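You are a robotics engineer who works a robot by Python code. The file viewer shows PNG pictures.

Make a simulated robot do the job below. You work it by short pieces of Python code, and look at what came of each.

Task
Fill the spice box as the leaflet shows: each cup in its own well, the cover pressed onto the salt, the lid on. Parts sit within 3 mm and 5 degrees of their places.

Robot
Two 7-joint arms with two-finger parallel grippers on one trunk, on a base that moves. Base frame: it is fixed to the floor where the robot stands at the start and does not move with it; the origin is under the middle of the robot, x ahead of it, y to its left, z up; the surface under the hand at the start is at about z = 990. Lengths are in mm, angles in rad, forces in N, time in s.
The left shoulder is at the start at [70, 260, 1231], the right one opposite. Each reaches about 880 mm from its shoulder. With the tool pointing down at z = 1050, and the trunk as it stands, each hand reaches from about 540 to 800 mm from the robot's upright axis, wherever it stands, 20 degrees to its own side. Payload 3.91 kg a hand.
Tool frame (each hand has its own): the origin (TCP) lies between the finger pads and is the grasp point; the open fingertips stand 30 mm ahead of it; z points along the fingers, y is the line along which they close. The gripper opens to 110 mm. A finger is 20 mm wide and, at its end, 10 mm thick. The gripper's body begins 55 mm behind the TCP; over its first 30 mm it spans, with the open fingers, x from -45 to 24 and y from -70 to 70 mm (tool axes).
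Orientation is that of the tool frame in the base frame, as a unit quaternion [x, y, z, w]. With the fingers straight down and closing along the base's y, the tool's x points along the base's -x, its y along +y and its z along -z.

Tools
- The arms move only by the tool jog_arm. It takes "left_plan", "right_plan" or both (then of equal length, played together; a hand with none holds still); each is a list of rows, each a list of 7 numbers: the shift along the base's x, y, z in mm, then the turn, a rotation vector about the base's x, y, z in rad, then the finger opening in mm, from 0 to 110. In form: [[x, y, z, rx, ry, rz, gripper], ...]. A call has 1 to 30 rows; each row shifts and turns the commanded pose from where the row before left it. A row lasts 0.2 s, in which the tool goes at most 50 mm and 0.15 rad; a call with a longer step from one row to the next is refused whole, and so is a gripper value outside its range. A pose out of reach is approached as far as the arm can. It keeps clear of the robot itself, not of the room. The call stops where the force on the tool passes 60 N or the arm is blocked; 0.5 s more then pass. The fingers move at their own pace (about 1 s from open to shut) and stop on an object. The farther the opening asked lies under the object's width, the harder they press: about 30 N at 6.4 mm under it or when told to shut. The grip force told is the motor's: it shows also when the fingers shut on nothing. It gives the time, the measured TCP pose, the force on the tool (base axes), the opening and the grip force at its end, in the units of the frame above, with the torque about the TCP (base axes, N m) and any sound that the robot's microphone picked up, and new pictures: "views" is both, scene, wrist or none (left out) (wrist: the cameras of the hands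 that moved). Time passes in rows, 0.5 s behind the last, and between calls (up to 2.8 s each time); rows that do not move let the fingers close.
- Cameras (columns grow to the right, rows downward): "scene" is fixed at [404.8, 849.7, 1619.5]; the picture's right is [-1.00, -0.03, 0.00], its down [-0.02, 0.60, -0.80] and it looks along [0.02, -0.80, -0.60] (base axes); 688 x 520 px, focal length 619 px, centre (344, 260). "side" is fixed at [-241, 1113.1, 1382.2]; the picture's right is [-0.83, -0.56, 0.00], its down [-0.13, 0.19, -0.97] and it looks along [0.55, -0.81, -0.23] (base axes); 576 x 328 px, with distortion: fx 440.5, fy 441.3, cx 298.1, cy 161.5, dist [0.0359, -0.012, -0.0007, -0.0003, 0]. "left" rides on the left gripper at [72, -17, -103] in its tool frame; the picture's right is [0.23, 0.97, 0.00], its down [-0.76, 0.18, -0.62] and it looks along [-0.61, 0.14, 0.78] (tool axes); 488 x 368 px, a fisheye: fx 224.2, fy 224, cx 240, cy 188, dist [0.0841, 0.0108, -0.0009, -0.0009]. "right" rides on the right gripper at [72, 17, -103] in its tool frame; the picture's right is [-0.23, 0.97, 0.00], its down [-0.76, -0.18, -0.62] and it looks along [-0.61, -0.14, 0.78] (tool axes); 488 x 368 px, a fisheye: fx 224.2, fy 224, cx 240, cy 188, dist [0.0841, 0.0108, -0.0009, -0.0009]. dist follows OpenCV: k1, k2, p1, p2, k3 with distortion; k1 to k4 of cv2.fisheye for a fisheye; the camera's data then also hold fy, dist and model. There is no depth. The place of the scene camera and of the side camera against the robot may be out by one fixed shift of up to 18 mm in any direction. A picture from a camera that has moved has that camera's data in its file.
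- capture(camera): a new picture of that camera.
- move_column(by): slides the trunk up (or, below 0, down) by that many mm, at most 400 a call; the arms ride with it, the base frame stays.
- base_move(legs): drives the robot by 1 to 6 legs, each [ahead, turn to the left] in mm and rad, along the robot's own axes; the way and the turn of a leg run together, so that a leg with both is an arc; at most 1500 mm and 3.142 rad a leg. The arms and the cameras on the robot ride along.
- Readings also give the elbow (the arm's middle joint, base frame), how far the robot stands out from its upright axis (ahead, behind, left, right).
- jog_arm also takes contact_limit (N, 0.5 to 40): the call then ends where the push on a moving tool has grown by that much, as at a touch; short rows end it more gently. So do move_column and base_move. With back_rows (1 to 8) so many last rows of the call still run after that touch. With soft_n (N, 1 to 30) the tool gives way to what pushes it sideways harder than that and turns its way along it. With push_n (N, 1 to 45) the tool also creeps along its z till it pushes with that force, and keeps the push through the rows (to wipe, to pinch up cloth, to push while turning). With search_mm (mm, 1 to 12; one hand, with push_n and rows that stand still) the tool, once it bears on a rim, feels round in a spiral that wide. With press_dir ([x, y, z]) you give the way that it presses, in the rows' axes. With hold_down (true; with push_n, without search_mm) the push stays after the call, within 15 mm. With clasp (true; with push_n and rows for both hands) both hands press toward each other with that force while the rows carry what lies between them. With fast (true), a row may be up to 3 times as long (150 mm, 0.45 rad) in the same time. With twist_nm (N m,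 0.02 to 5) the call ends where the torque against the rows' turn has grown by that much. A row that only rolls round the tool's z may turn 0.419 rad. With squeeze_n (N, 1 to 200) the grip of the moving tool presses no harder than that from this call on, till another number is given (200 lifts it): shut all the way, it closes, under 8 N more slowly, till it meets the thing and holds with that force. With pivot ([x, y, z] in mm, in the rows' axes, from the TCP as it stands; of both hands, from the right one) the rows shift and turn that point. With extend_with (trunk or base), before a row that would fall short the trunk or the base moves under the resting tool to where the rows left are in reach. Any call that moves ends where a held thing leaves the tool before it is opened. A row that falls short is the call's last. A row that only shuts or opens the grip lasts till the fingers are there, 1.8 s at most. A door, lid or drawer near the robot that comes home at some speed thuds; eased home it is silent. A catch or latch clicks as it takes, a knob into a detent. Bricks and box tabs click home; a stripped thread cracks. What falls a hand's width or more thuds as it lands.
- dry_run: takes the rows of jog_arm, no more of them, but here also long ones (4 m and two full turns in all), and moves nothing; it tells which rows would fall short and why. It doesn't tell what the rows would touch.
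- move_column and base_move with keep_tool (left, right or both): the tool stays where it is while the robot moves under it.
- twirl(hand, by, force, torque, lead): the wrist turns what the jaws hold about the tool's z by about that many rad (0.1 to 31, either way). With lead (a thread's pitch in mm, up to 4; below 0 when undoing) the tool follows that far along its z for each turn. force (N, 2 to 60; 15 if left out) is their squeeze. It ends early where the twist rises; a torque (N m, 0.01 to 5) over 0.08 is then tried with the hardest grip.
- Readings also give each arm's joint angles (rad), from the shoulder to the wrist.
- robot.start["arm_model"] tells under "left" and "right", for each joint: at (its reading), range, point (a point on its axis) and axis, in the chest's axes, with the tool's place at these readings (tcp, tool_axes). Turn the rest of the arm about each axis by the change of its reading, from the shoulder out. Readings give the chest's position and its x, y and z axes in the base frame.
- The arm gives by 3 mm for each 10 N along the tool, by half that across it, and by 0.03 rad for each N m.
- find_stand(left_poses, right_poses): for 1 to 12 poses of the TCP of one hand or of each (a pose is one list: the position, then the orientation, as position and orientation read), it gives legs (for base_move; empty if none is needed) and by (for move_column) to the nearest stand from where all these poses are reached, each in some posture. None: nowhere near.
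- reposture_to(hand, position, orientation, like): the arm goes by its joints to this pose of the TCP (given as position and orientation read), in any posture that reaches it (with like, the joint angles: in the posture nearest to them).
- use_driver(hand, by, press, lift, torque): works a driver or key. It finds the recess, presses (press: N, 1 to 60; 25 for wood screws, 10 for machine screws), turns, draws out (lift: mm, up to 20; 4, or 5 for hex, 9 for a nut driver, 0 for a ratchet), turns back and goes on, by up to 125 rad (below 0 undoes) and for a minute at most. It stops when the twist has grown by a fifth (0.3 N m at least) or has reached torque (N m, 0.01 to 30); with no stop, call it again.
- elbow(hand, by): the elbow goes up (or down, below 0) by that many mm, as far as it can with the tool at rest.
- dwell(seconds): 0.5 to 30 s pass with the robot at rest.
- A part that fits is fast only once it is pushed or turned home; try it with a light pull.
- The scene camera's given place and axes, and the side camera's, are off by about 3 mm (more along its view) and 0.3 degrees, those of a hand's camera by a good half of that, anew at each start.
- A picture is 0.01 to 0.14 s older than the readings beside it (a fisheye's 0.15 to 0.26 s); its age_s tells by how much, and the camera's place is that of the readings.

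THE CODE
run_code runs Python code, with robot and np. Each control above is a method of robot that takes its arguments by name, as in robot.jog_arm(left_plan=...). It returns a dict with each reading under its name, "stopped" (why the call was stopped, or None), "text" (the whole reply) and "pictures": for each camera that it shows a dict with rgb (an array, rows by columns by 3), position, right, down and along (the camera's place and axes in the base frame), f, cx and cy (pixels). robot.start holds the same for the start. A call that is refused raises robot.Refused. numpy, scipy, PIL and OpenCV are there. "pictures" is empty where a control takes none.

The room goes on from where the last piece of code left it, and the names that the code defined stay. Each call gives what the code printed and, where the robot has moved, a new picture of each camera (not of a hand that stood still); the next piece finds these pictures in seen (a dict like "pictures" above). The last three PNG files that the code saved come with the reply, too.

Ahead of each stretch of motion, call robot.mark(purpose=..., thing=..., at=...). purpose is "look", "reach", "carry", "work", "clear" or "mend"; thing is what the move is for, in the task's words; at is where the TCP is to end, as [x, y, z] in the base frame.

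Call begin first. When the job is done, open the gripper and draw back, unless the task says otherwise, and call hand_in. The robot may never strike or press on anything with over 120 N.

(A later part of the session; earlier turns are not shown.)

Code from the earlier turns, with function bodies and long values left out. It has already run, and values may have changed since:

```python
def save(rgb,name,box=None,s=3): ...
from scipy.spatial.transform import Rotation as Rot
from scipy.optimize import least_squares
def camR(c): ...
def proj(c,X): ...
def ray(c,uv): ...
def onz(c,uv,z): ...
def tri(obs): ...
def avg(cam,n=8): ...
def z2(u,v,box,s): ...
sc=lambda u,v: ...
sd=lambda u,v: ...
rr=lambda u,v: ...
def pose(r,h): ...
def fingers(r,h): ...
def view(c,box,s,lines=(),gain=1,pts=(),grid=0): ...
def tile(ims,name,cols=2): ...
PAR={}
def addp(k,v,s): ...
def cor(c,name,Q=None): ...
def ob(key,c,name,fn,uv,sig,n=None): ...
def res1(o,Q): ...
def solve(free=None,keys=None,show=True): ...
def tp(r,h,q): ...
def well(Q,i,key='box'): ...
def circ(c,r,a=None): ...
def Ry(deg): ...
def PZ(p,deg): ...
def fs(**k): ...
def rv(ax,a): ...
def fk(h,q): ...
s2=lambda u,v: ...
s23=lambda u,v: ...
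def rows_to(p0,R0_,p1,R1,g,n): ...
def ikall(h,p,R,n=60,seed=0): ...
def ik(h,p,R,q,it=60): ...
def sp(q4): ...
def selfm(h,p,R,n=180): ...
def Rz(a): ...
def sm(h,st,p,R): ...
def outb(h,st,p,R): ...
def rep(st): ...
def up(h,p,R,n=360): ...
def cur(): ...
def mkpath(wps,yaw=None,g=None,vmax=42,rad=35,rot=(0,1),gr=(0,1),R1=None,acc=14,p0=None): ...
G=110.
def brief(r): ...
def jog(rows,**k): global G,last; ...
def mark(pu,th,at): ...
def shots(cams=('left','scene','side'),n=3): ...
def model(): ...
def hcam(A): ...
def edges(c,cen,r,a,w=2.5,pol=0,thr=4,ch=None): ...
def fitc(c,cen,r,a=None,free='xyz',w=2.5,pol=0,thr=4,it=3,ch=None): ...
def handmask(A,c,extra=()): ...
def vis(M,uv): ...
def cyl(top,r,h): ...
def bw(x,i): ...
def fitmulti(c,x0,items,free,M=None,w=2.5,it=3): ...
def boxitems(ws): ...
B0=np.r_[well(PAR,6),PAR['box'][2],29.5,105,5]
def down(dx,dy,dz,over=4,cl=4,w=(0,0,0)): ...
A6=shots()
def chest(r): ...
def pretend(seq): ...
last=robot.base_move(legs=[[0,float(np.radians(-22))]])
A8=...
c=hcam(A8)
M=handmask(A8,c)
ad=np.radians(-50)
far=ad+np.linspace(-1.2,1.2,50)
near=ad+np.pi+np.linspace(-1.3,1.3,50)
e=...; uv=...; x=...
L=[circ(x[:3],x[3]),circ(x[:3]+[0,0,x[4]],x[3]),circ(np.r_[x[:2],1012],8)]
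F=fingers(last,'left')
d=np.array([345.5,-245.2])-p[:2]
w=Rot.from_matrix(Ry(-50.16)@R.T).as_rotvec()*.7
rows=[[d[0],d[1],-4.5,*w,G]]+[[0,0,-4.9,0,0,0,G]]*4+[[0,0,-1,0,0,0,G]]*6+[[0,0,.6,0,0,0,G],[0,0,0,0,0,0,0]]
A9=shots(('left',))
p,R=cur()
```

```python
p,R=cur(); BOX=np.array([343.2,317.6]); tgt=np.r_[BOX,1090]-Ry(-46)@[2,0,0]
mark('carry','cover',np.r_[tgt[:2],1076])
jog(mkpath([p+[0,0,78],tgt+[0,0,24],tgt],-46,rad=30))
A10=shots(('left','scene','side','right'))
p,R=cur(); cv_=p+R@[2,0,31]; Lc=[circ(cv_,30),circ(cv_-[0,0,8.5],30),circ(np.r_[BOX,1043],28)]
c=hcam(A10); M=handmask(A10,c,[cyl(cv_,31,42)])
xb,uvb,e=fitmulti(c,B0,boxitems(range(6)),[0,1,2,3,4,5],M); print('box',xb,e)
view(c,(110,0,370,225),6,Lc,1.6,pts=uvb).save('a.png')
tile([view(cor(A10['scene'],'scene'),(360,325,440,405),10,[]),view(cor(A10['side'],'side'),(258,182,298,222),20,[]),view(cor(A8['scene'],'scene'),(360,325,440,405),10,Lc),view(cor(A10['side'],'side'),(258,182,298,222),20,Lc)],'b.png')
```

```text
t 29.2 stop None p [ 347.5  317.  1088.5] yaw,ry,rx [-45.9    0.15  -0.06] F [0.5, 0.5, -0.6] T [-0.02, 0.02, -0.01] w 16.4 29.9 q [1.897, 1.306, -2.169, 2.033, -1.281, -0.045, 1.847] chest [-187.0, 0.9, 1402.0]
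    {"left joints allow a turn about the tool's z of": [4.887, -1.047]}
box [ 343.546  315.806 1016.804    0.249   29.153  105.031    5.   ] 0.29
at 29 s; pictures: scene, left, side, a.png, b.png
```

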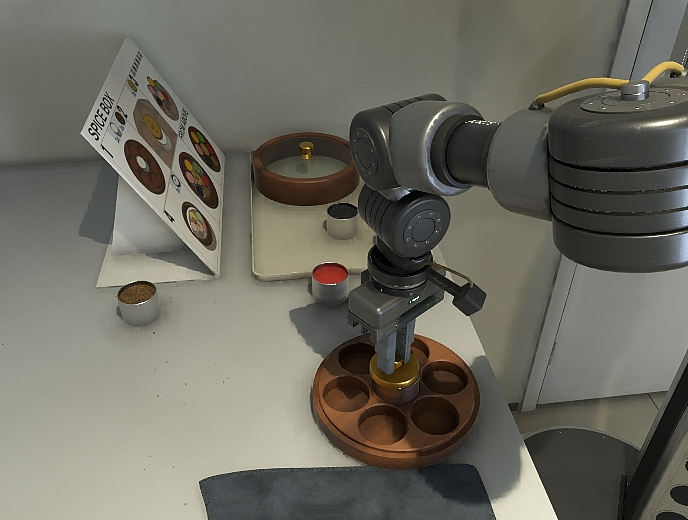

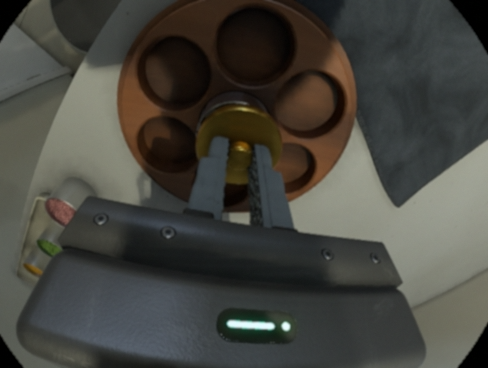

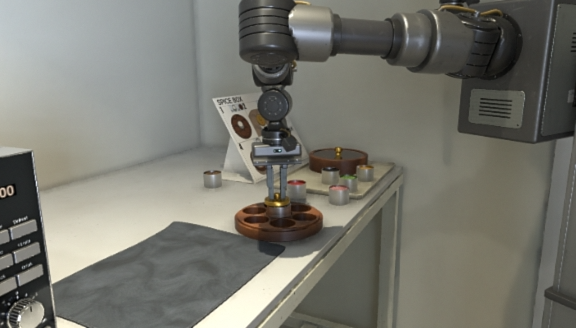

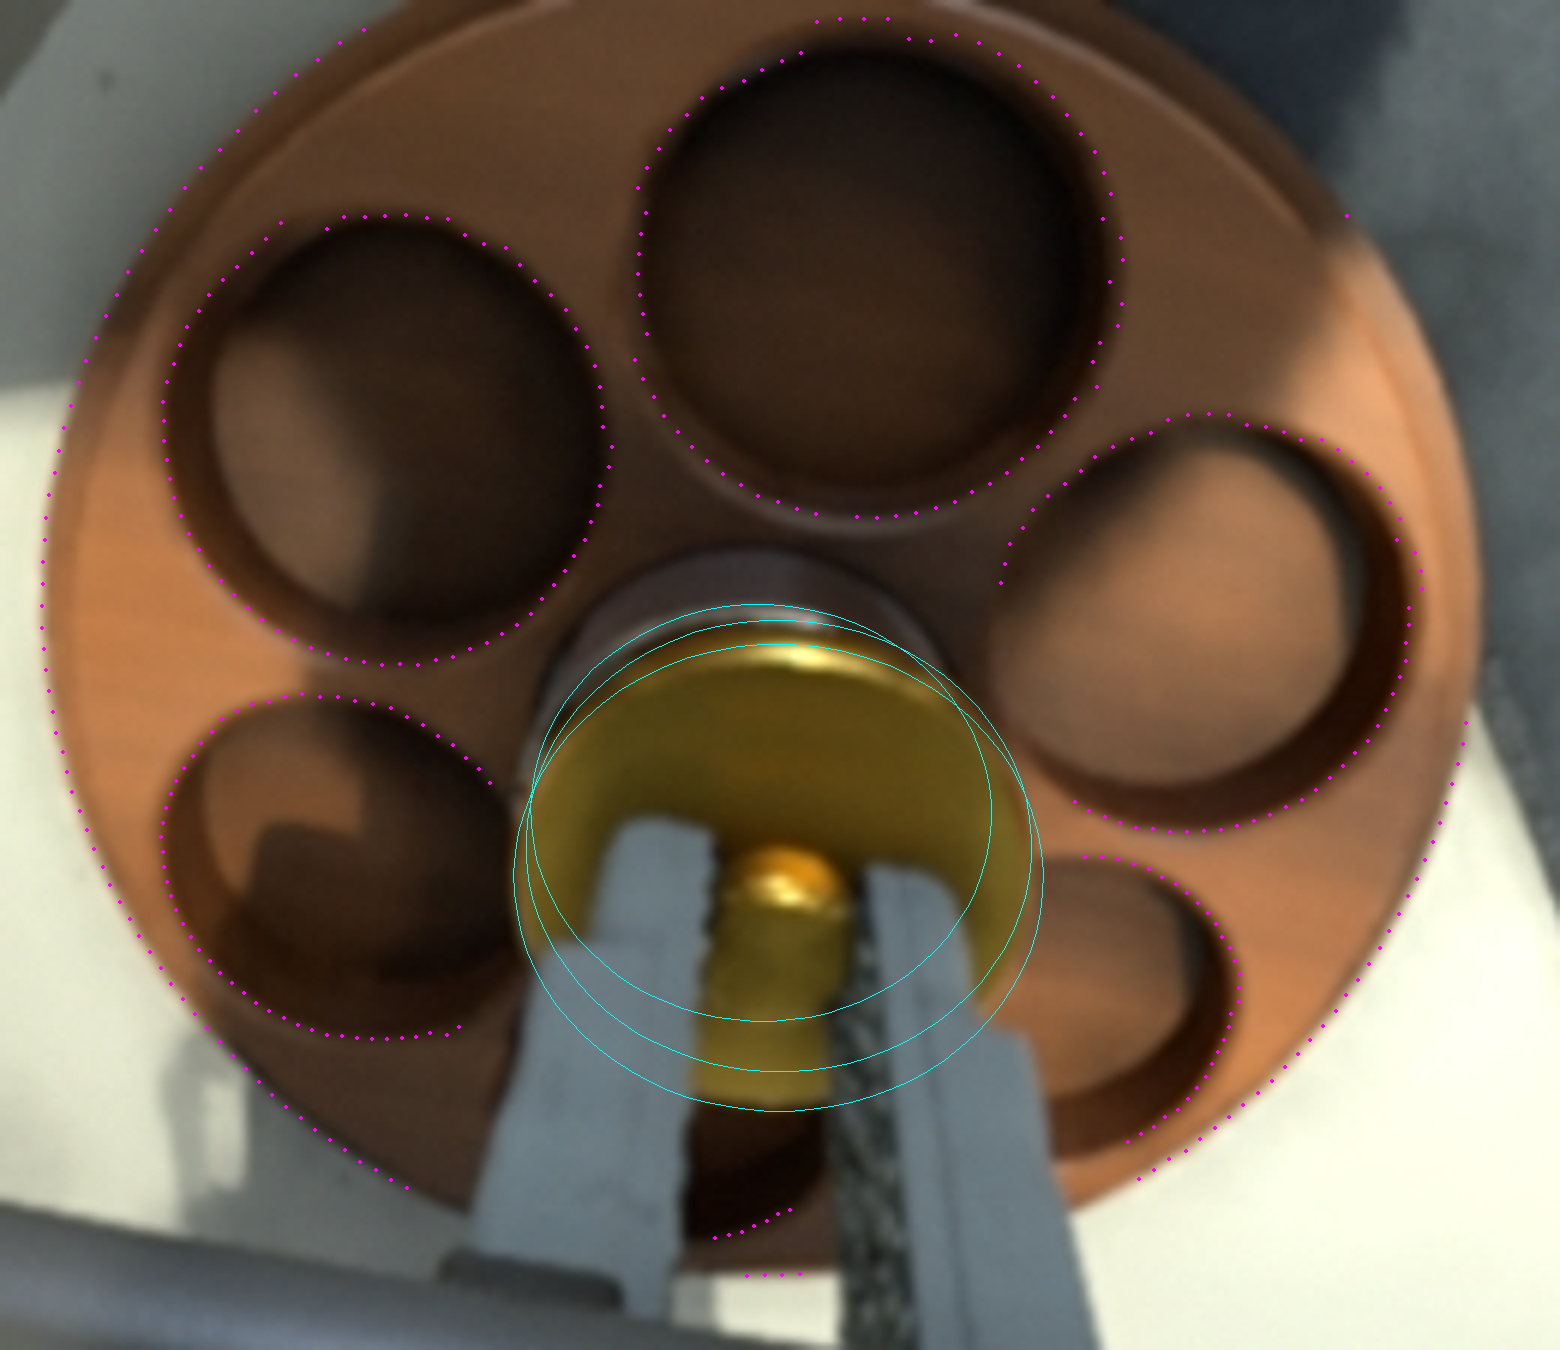

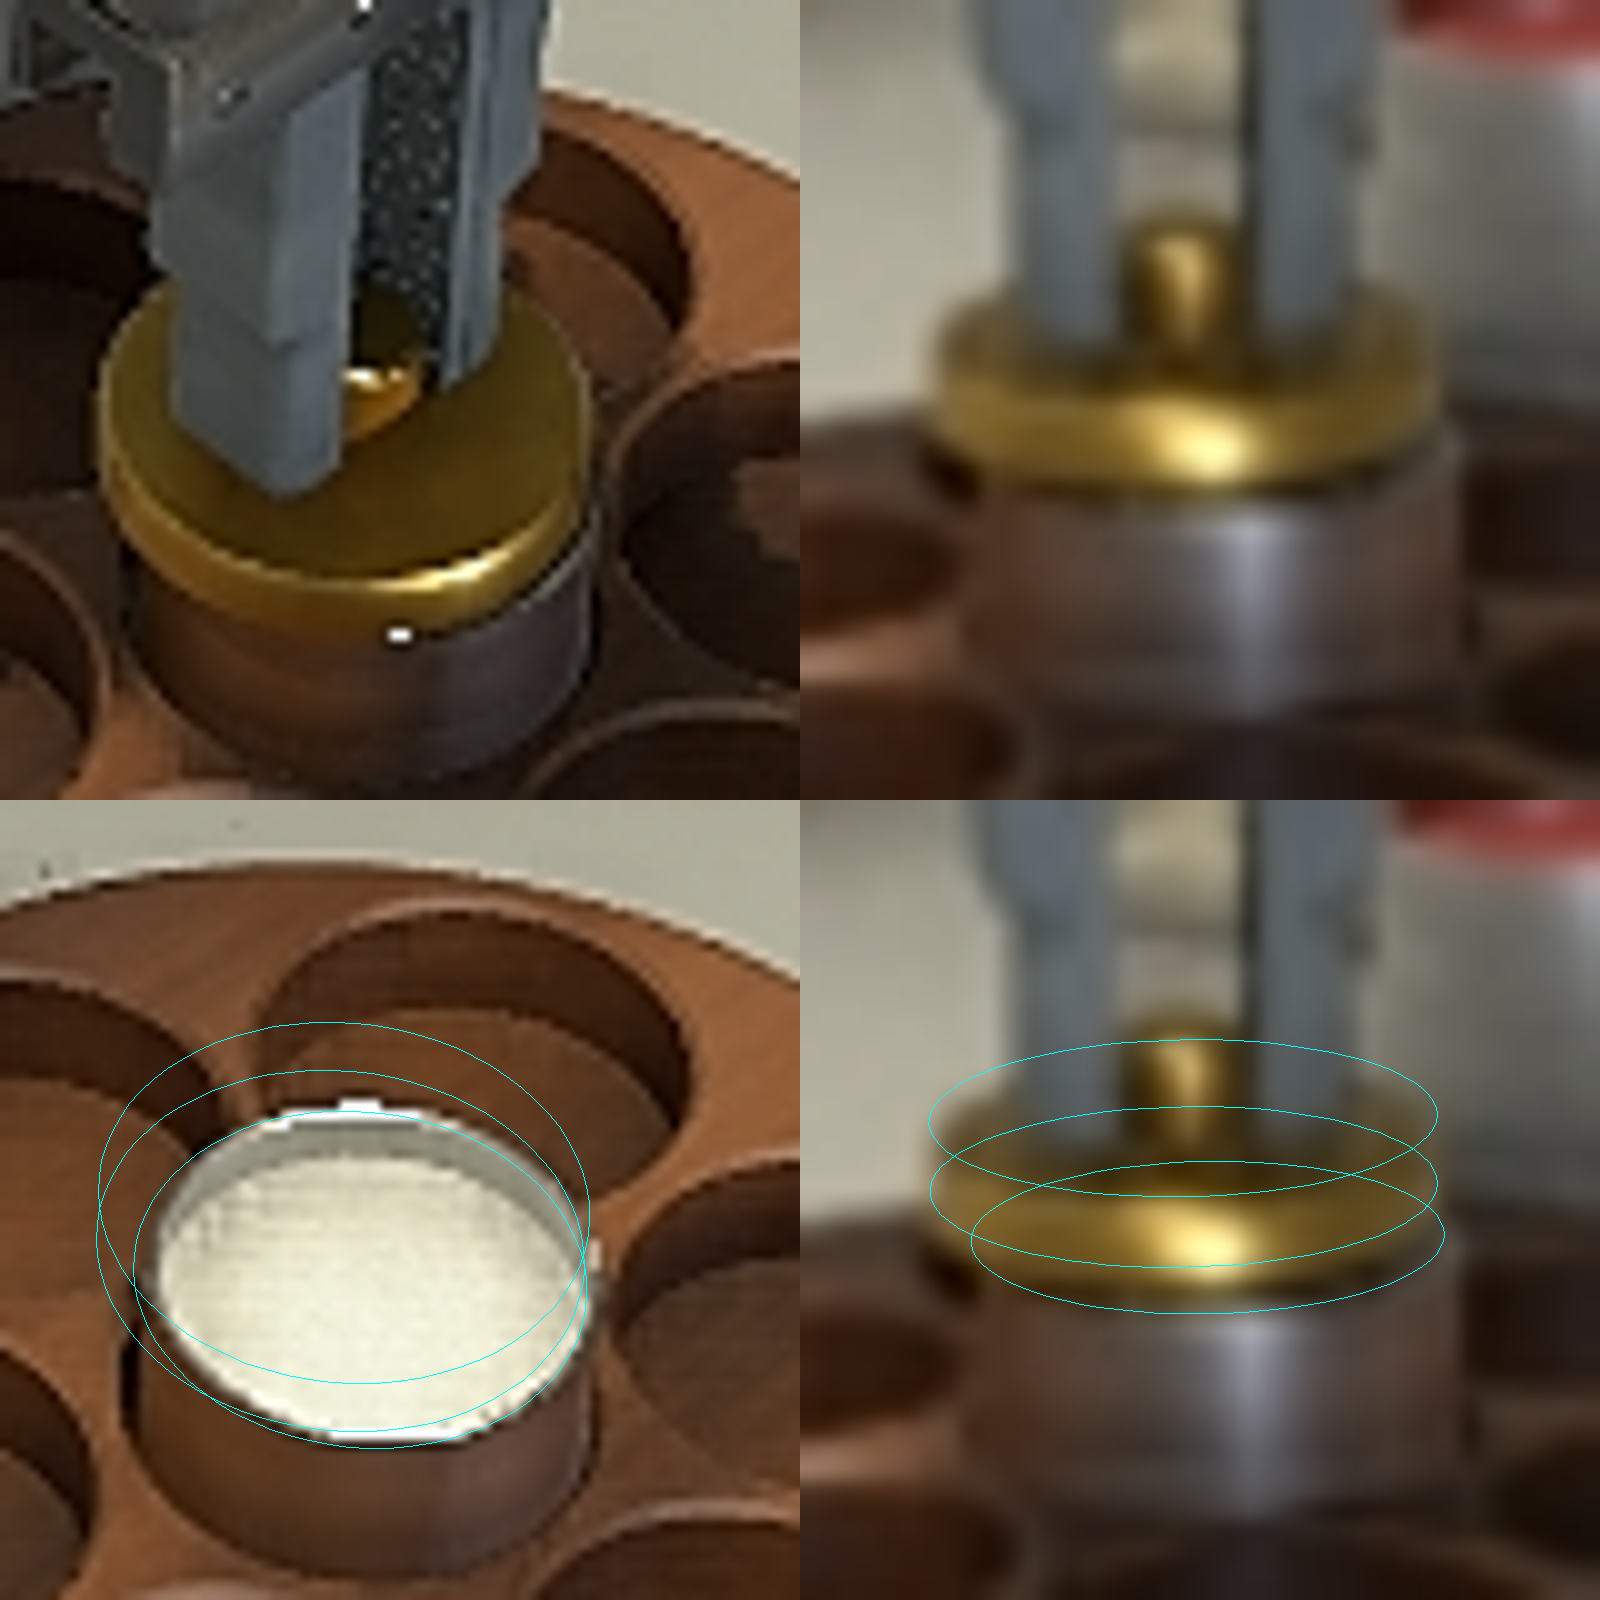

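```python
cs8=cor(A8['scene'],'scene'); cs=cor(A10['scene'],'scene'); p,R=cur()
xb_s,_,e=fitmulti(cs8,B0,boxitems(range(6)),[0,1,3,4,5,6],handmask(A8,cs8,[cyl([342,318,1043],29,24)]),w=1.5); print('box scene',xb_s,e)
xs,uvs,e=fitc(cs8,[341.7,317,1043],28,free='xyr',pol=-1,w=1.5); print('salt scene',xs,e)
Ms=handmask(A10,cs)
def covitems(ad): return [((lambda x:(x[:3],x[3])),ad+np.linspace(-1.55,1.55,70),0,3),((lambda x:(x[:3]-[0,0,x[4]],x[3])),ad+np.pi+np.linspace(-1.5,1.5,70),0,3)]
xc,uvc,e=fitmulti(cs,np.r_[cv_-[0,0,.8],30,8],covitems(np.radians(-96)),[0,1,3,4],Ms,w=1.5); print('cover scene',xc,e)
for A in(A9,A10):
    c=hcam(A); pp,RR=pose(A['r'],'left'); ad=np.arctan2(*(pp-c['position'])[[1,0]])
    x,uv,e=fitmulti(c,np.r_[pp+RR@[2,0,31.5],30,8],covitems(ad),[0,1,3],handmask(A,c),w=2); print('cover hand',x,RR.T@(x[:3]-pp),e)
c6=hcam(A6); print('salt A6',fitc(c6,[344,317.5,1042.5],28,free='xyr',pol=-1)[::2],'box A6 344.23 317.55')
print('salt A10',fitc(c,[343.5,316,1042.2],28,a=ad+np.pi+np.linspace(-.8,.8,30),free='xy',pol=-1,w=1.5)[::2])
tile([view(cs8,(360,335,440,415),10,pts=uvs),view(cs,(360,335,440,415),10,pts=uvc),view(c,(190,85,290,185),8,gain=2.2,pts=uv),view(c,(190,85,290,185),8,[circ([343.3,315.8,1042.3],28),circ([343.3,315.8,1018],28)],gain=2.6)],'a.png')
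```

```text
box scene [ 341.871  317.664 1019.185    0.243   29.163  105.369    5.851] 0.2
salt scene [ 341.347  316.343 1043.      27.5  ] 0.22
cover scene [ 345.828  320.992 1056.702   30.458    5.933] 0.21
cover hand [ 344.443 -244.147 1002.902   29.561    8.   ] [ 1.959 -0.949 31.498] 0.19
cover hand [ 344.845  317.733 1057.002   30.155    8.   ] [ 2.341 -1.314 31.504] 0.36
salt A6 (array([ 344.056,  317.613, 1042.5  ,   28.208]), np.float64(0.3)) box A6 344.23 317.55
salt A10 (array([ 342.25 ,  315.658, 1042.2  ,   28.   ]), np.float64(0.11))
at 29 s; pictures: a.png
```

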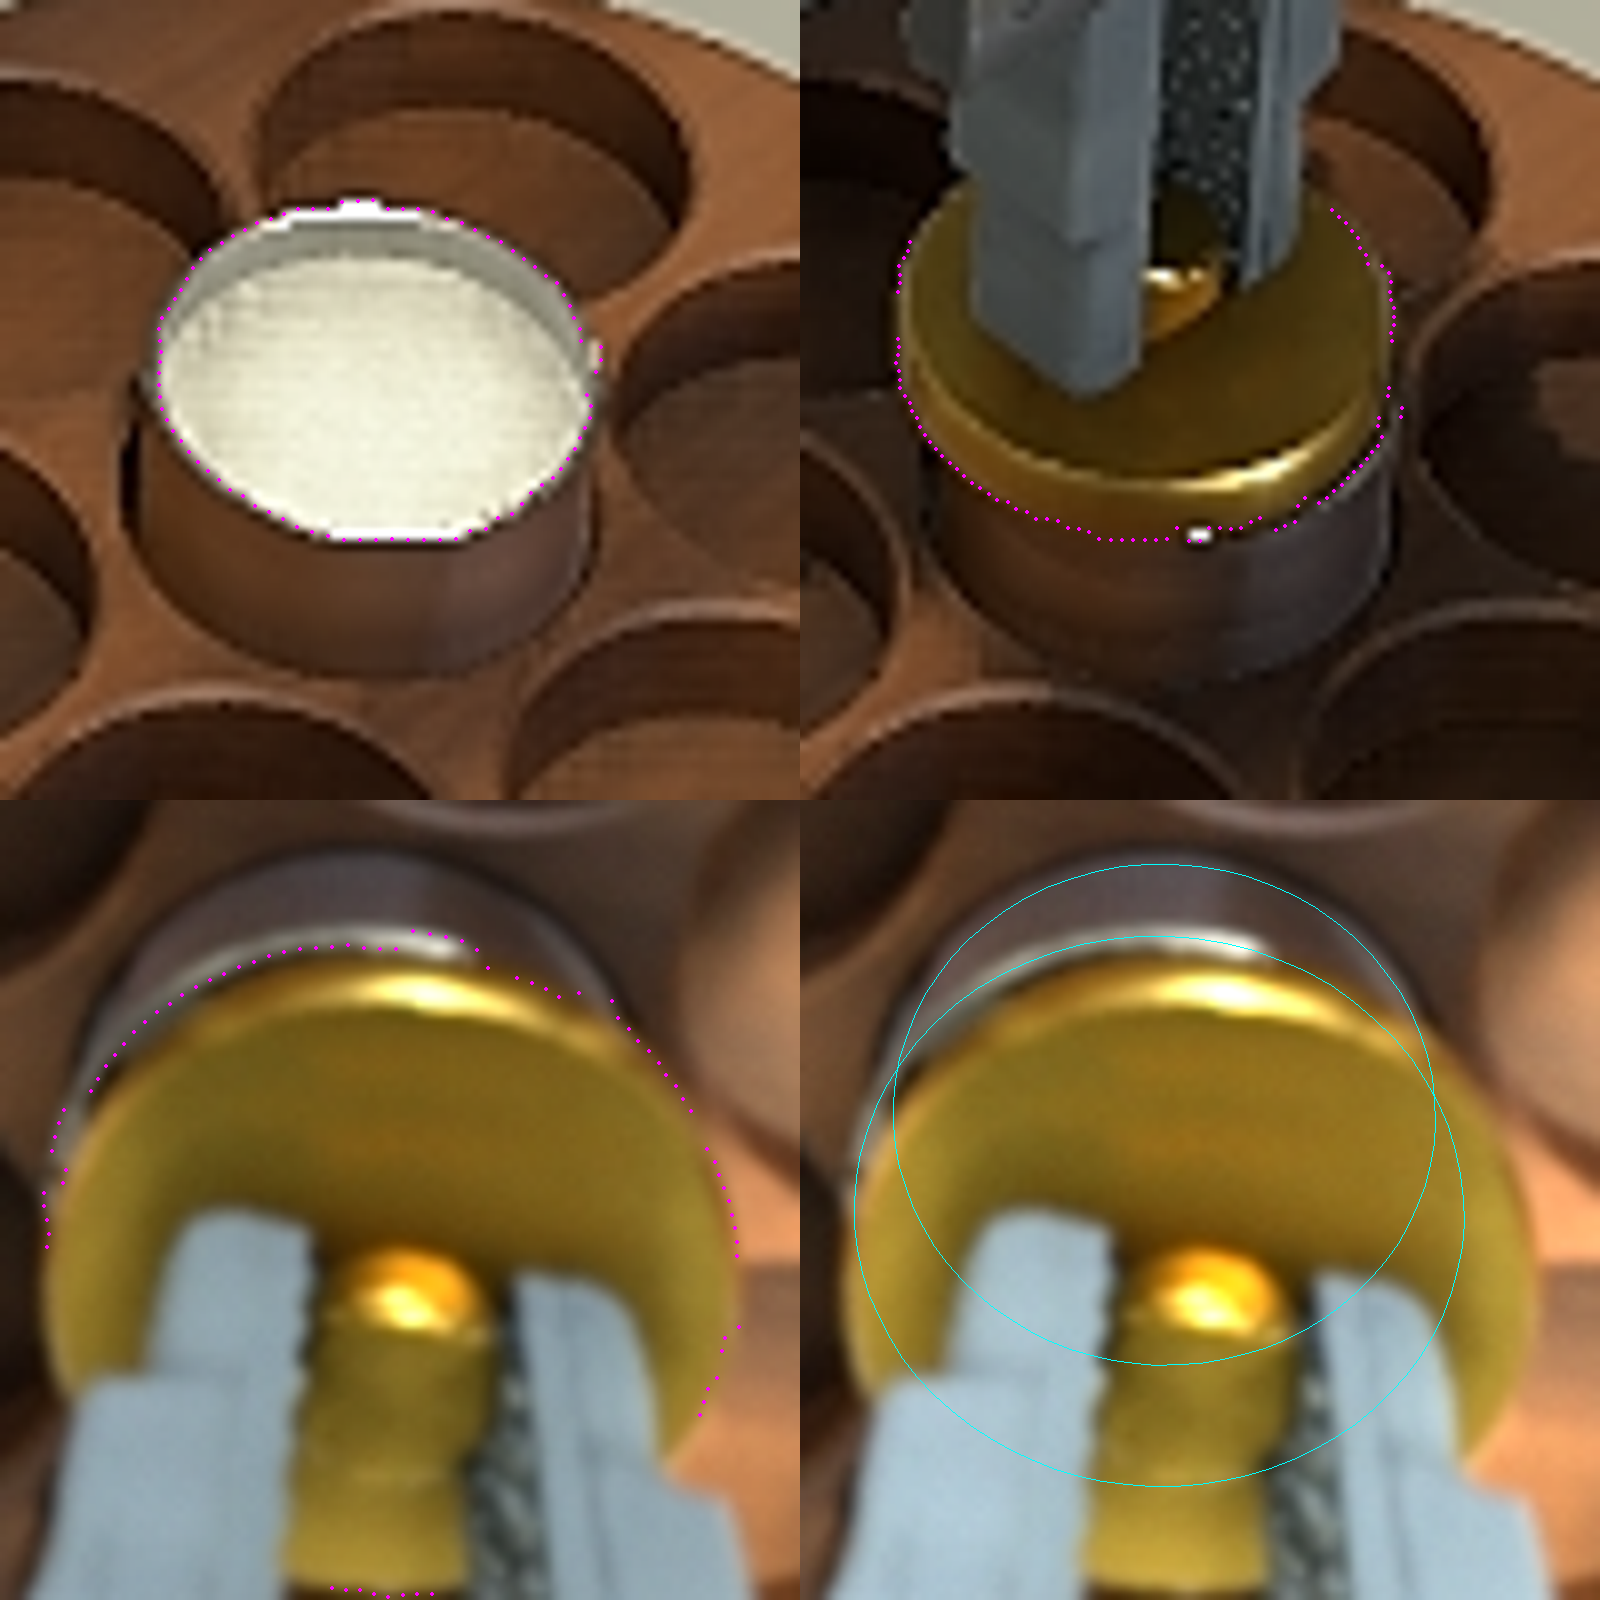

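```python
def chroma(c,wv):
    o=dict(c); im=np.asarray(c['rgb'],float); o['rgb']=np.repeat((im@np.array(wv))[...,None],3,-1); return o
def shifted(c,d):
    o=dict(c); o['position']=c['position']+np.array(d); return o
ch_=hcam(A10); csd=cor(A10['side'],'side')
# anchor every camera to the same box place
ref=np.array([343.5,315.8,1016.8])
xs_,_,e=fitmulti(cs,B0,boxitems(range(6)),[0,1,2,3,4,5],handmask(A10,cs,[cyl(cv_,33,42)]),w=1.5); print('scene box free z',xs_,e)
cs2=shifted(cs,ref-xb_s[:3])
xd,_,e=fitmulti(csd,B0,boxitems(range(6))[:-1],[0,2,4],handmask(A10,csd,[cyl(cv_,33,42)]),w=1.5); print('side box',xd,e)
csd2=shifted(csd,ref-xd[:3])
cams=[(ch_,handmask(A10,ch_)),(cs2,handmask(A10,cs)),(csd2,handmask(A10,csd))]
p9,R9=pose(A9['r'],'left'); c9=dict(ch_); c9['rgb']=A9['left']['rgb']; cams.append((c9,cams[0][1]))
x=np.array([347,317.8,1054.5,30.2,7.])
for it in range(3):
    E=[]
    for c,M in cams:
        ad=np.arctan2(*(x[:3]-c['position'])[[1,0]]); cc=chroma(c,[-.3,1.3,-1])
        for fn,a0,_,_ in covitems(ad):
            a,uv,n=edges(cc,*fn(x),a0,2,-1,2); ok=vis(M,uv); E.append((c,fn,a[ok],uv[ok],n[ok]))
    s=least_squares(lambda y:np.concatenate([((proj(c,circ(*fn(y),a))-uv)*n).sum(1) for c,fn,a,uv,n in E if len(a)]),x,loss='cauchy',f_scale=.4); x=s.x
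print('cover',x,np.median(abs(s.fun)),R.T@(x[:3]-p),'salt from scene',xs[:3]+ref-xb_s[:3])
Lc=[circ(x[:3],x[3]),circ(x[:3]-[0,0,x[4]],x[3]),circ([343,315.3,1041.3],28)]
tile([view(cs2,(360,335,440,415),10,Lc,pts=np.r_[E[2][3],E[3][3]]),view(csd2,(258,182,298,222),20,Lc,pts=np.r_[E[4][3],E[5][3]]),view(ch_,(190,85,290,185),8,Lc,gain=2.2,pts=np.r_[E[0][3],E[1][3]]),view(shifted(cor(A8['side'],'side'),ref-xd[:3]),(258,182,298,222),20,Lc[2:])],'a.png')
```

```text
scene box free z [ 341.933  317.835 1019.594    0.244   29.084  104.714    5.   ] 0.2
side box [ 341.743  318.104 1019.168    0.245   28.329  105.       5.   ] 0.3
cover [ 347.468  316.718 1052.925   30.169    7.58 ] 0.3052722982736683 [-0.218 -0.127 35.575] salt from scene [ 342.976  314.479 1040.615]
at 29 s; pictures: a.png
```

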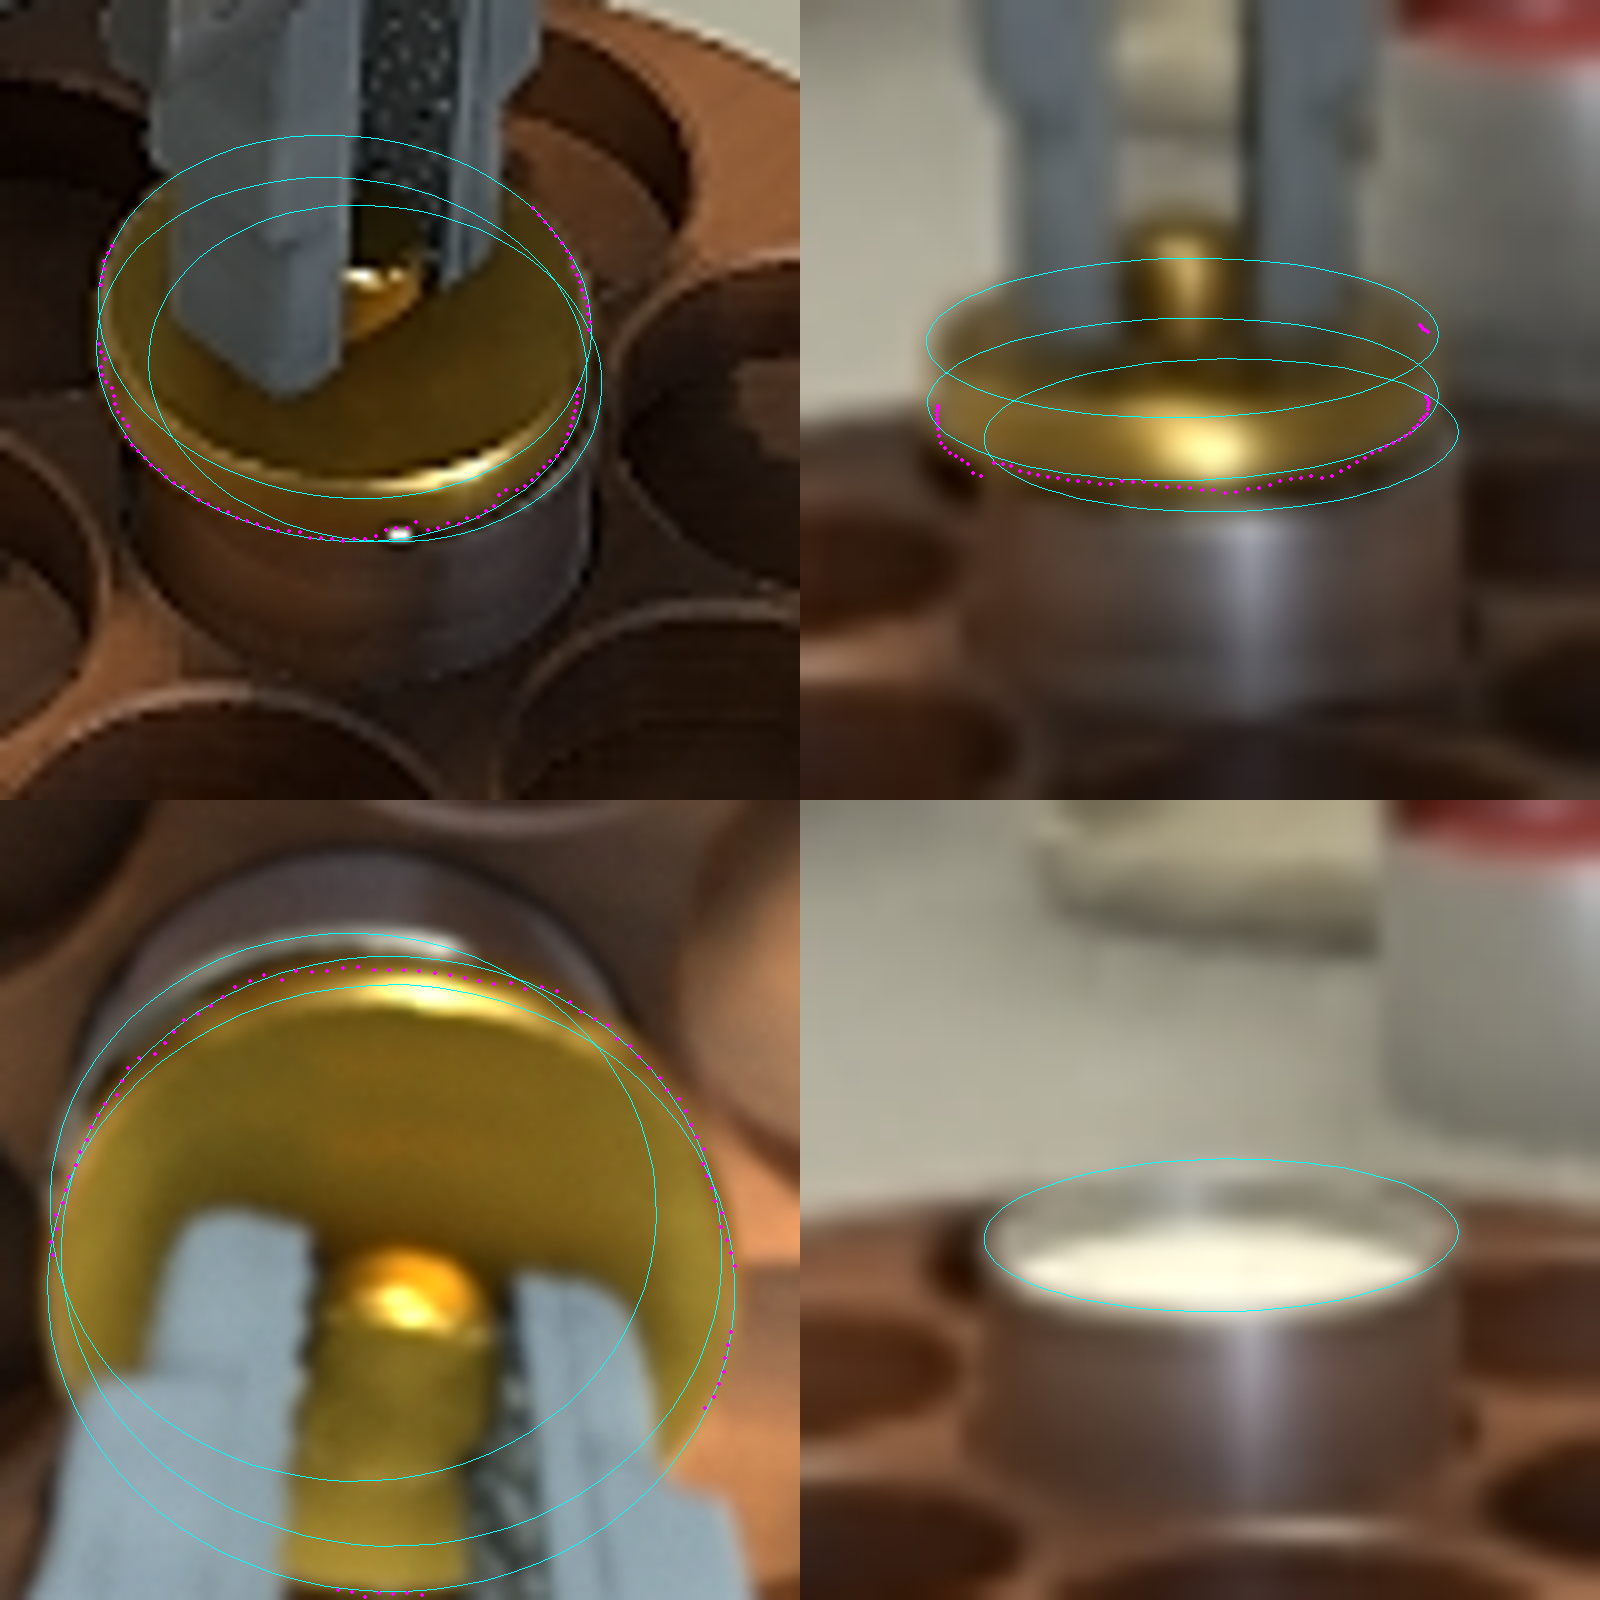

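```python
COVT=R.T@(x[:3]-p)
jog([[-2.4,-.8,-.5,0,0,0,0],[-2.0,-.6,-1.0,0,0,0,0]])
def covcheck(A,x0=None):
    p,R=pose(A['r'],'left'); cv_=p+R@COVT; ch_=hcam(A); cs=cor(A['scene'],'scene'); csd=cor(A['side'],'side')
    xb,_,e=fitmulti(ch_,B0,boxitems(range(6)),[0,1,2,3,4,5],handmask(A,ch_,[cyl(cv_,31,38)])); ref=xb[:3]
    xs_,_,e=fitmulti(cs,xb_s,boxitems(range(6)),[0,1,3],handmask(A,cs,[cyl(cv_,33,38)]),w=1.5)
    cs2=shifted(cs,ref-xs_[:3]); csd2=shifted(csd,ref-xd[:3]); cams=[(ch_,handmask(A,ch_)),(cs2,handmask(A,cs)),(csd2,handmask(A,csd))]
    x=np.r_[cv_,30.17,7.58]
    for it in range(3):
        E=[]
        for c,M in cams:
            ad=np.arctan2(*(x[:3]-c['position'])[[1,0]]); cc=chroma(c,[-.3,1.3,-1])
            for fn,a0,_,_ in covitems(ad):
                a,uv,n=edges(cc,*fn(x),a0,2,-1,2); ok=vis(M,uv); E.append((c,fn,a[ok],uv[ok],n[ok]))
        s=least_squares(lambda y:np.concatenate([((proj(c,circ(*fn(np.r_[y,x[3:]]),a))-uv)*n).sum(1) for c,fn,a,uv,n in E if len(a)]),x[:3],loss='cauchy',f_scale=.4); x[:3]=s.x
    print('box',ref,'scene',xs_[:4],'cover-box',x[:3]-ref,'by grip',cv_-ref,'(salt-box -0.6 -0.4 24.2)')
    Lc=[circ(x[:3],x[3]),circ(x[:3]-[0,0,x[4]],x[3]),circ(ref+[-.6,-.4,24.2],28)]
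    tile([view(cs2,(360,335,440,415),10,[],1.4),view(csd2,(258,185,298,225),20,[],1.4),view(ch_,(190,85,290,185),8,[],gain=2.2),view(csd2,(258,185,298,225),20,Lc,1.4)],'a.png')
A11=shots(); covcheck(A11)
```

```text
t 29.9 stop None p [ 341.3  315.1 1087.7] yaw,ry,rx [-45.9    0.15  -0.06] F [-0.7, -0.3, 0.2] T [-0.01, -0.01, -0.01] w 16.4 29.9 q [1.895, 1.311, -2.169, 2.056, -1.281, -0.054, 1.864] chest [-189.5, -0.9, 1400.6]
    {"left joints allow a turn about the tool's z of": [4.887, -1.047]}
box [ 342.489  316.235 1016.94 ] scene [ 341.976  317.43  1019.185    0.245] cover-box [-1.518 -1.522 35.438] by grip [-1.221 -1.418 35.185] (salt-box -0.6 -0.4 24.2)
at 30 s; pictures: scene, left, side, a.png
```

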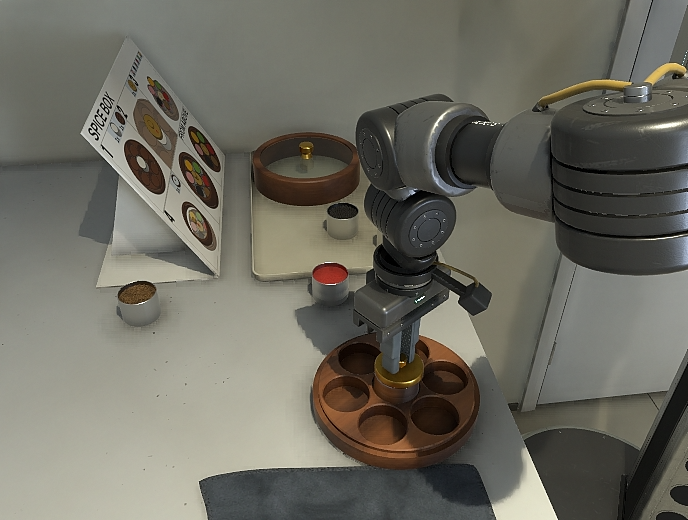

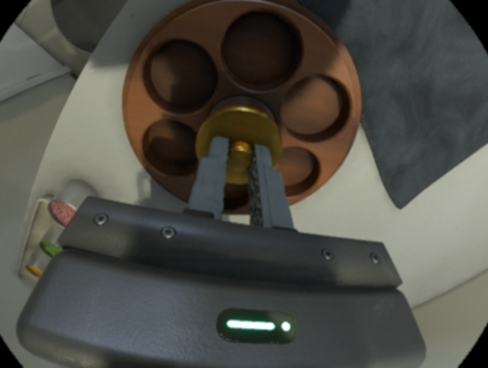

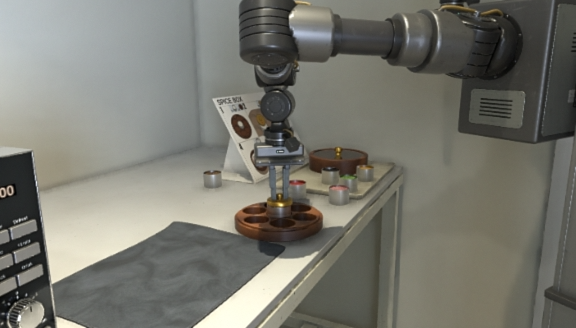

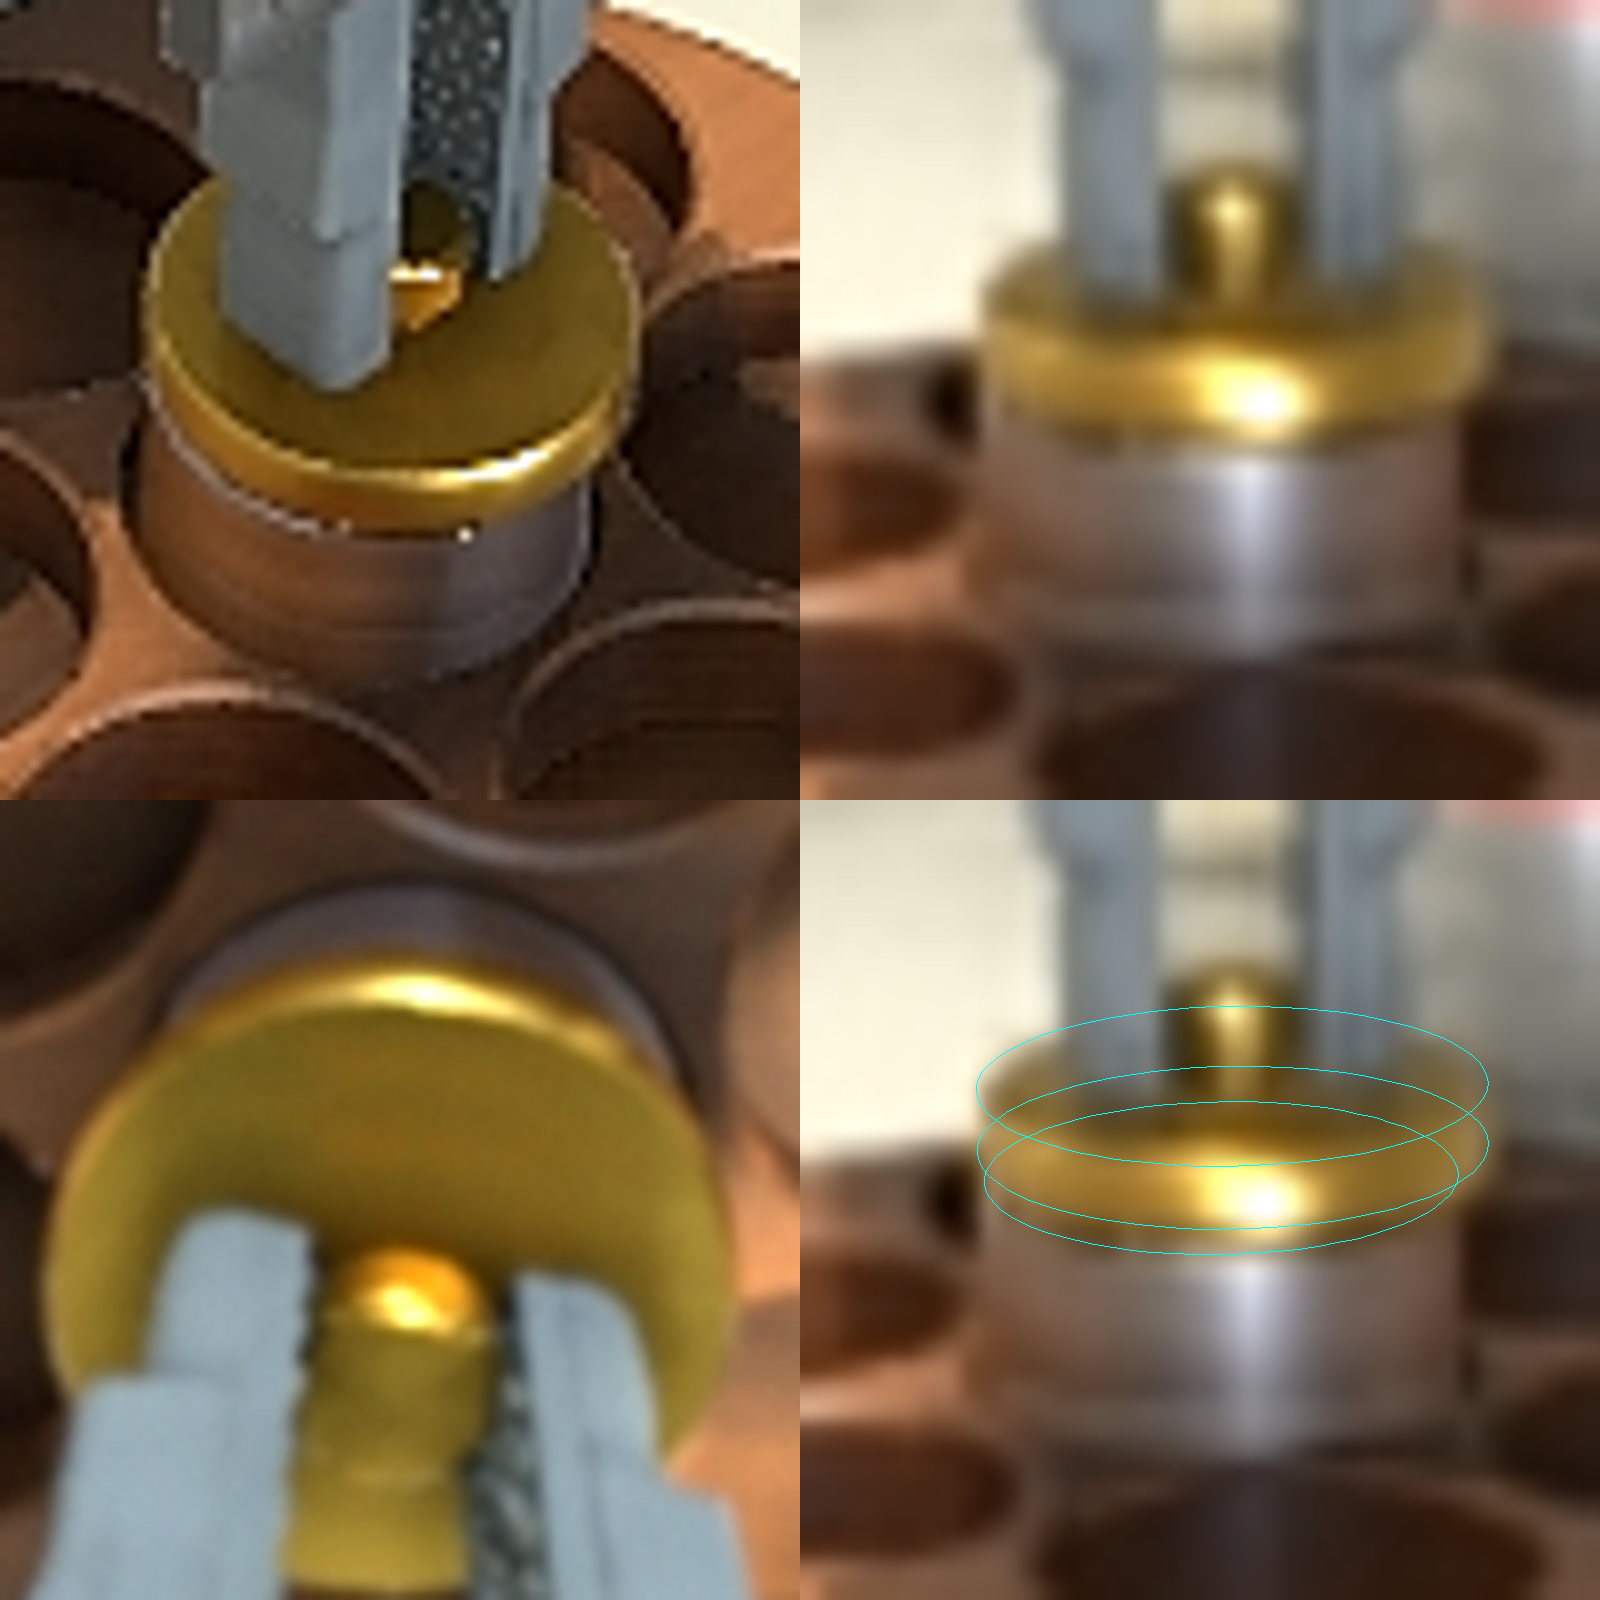

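```python
jog([[.55,.5,-.7,0,0,0,0],[.4,.4,-.9,0,0,0,0]]+[[0,0,-1,0,0,0,0]]*10,contact_limit=3.5)
A12=shots(); covcheck(A12)
```

```text
t 33.0 stop stopped in row 12 (left hand): the force on the tool changed by as much as was asked; the commanded pose now lies on the row's line, as far along as the tool got p [ 341.3  314.7 1079.5] yaw,ry,rx [-45.9    0.15  -0.06] F [-0.3, 0.7, 1.3] T [0.02, -0.02, 0.01] w 16.4 29.5 q [1.868, 1.304, -2.171, 2.042, -1.257, -0.068, 1.854] chest [-189.4, -1.0, 1400.6]
    {"left joints allow a turn about the tool's z of": [4.887, -1.047], 'stopped in row 12 (left hand)': "the force on the tool changed by as much as was asked; the commanded pose now lies on the row's line, as far along as the tool got"}
box [ 341.815  315.754 1017.698] scene [ 342.056  317.641 1019.185    0.245] cover-box [-0.745 -1.356 26.805] by grip [-0.548 -1.336 26.227] (salt-box -0.6 -0.4 24.2)
at 33 s; pictures: scene, left, side, a.png
```

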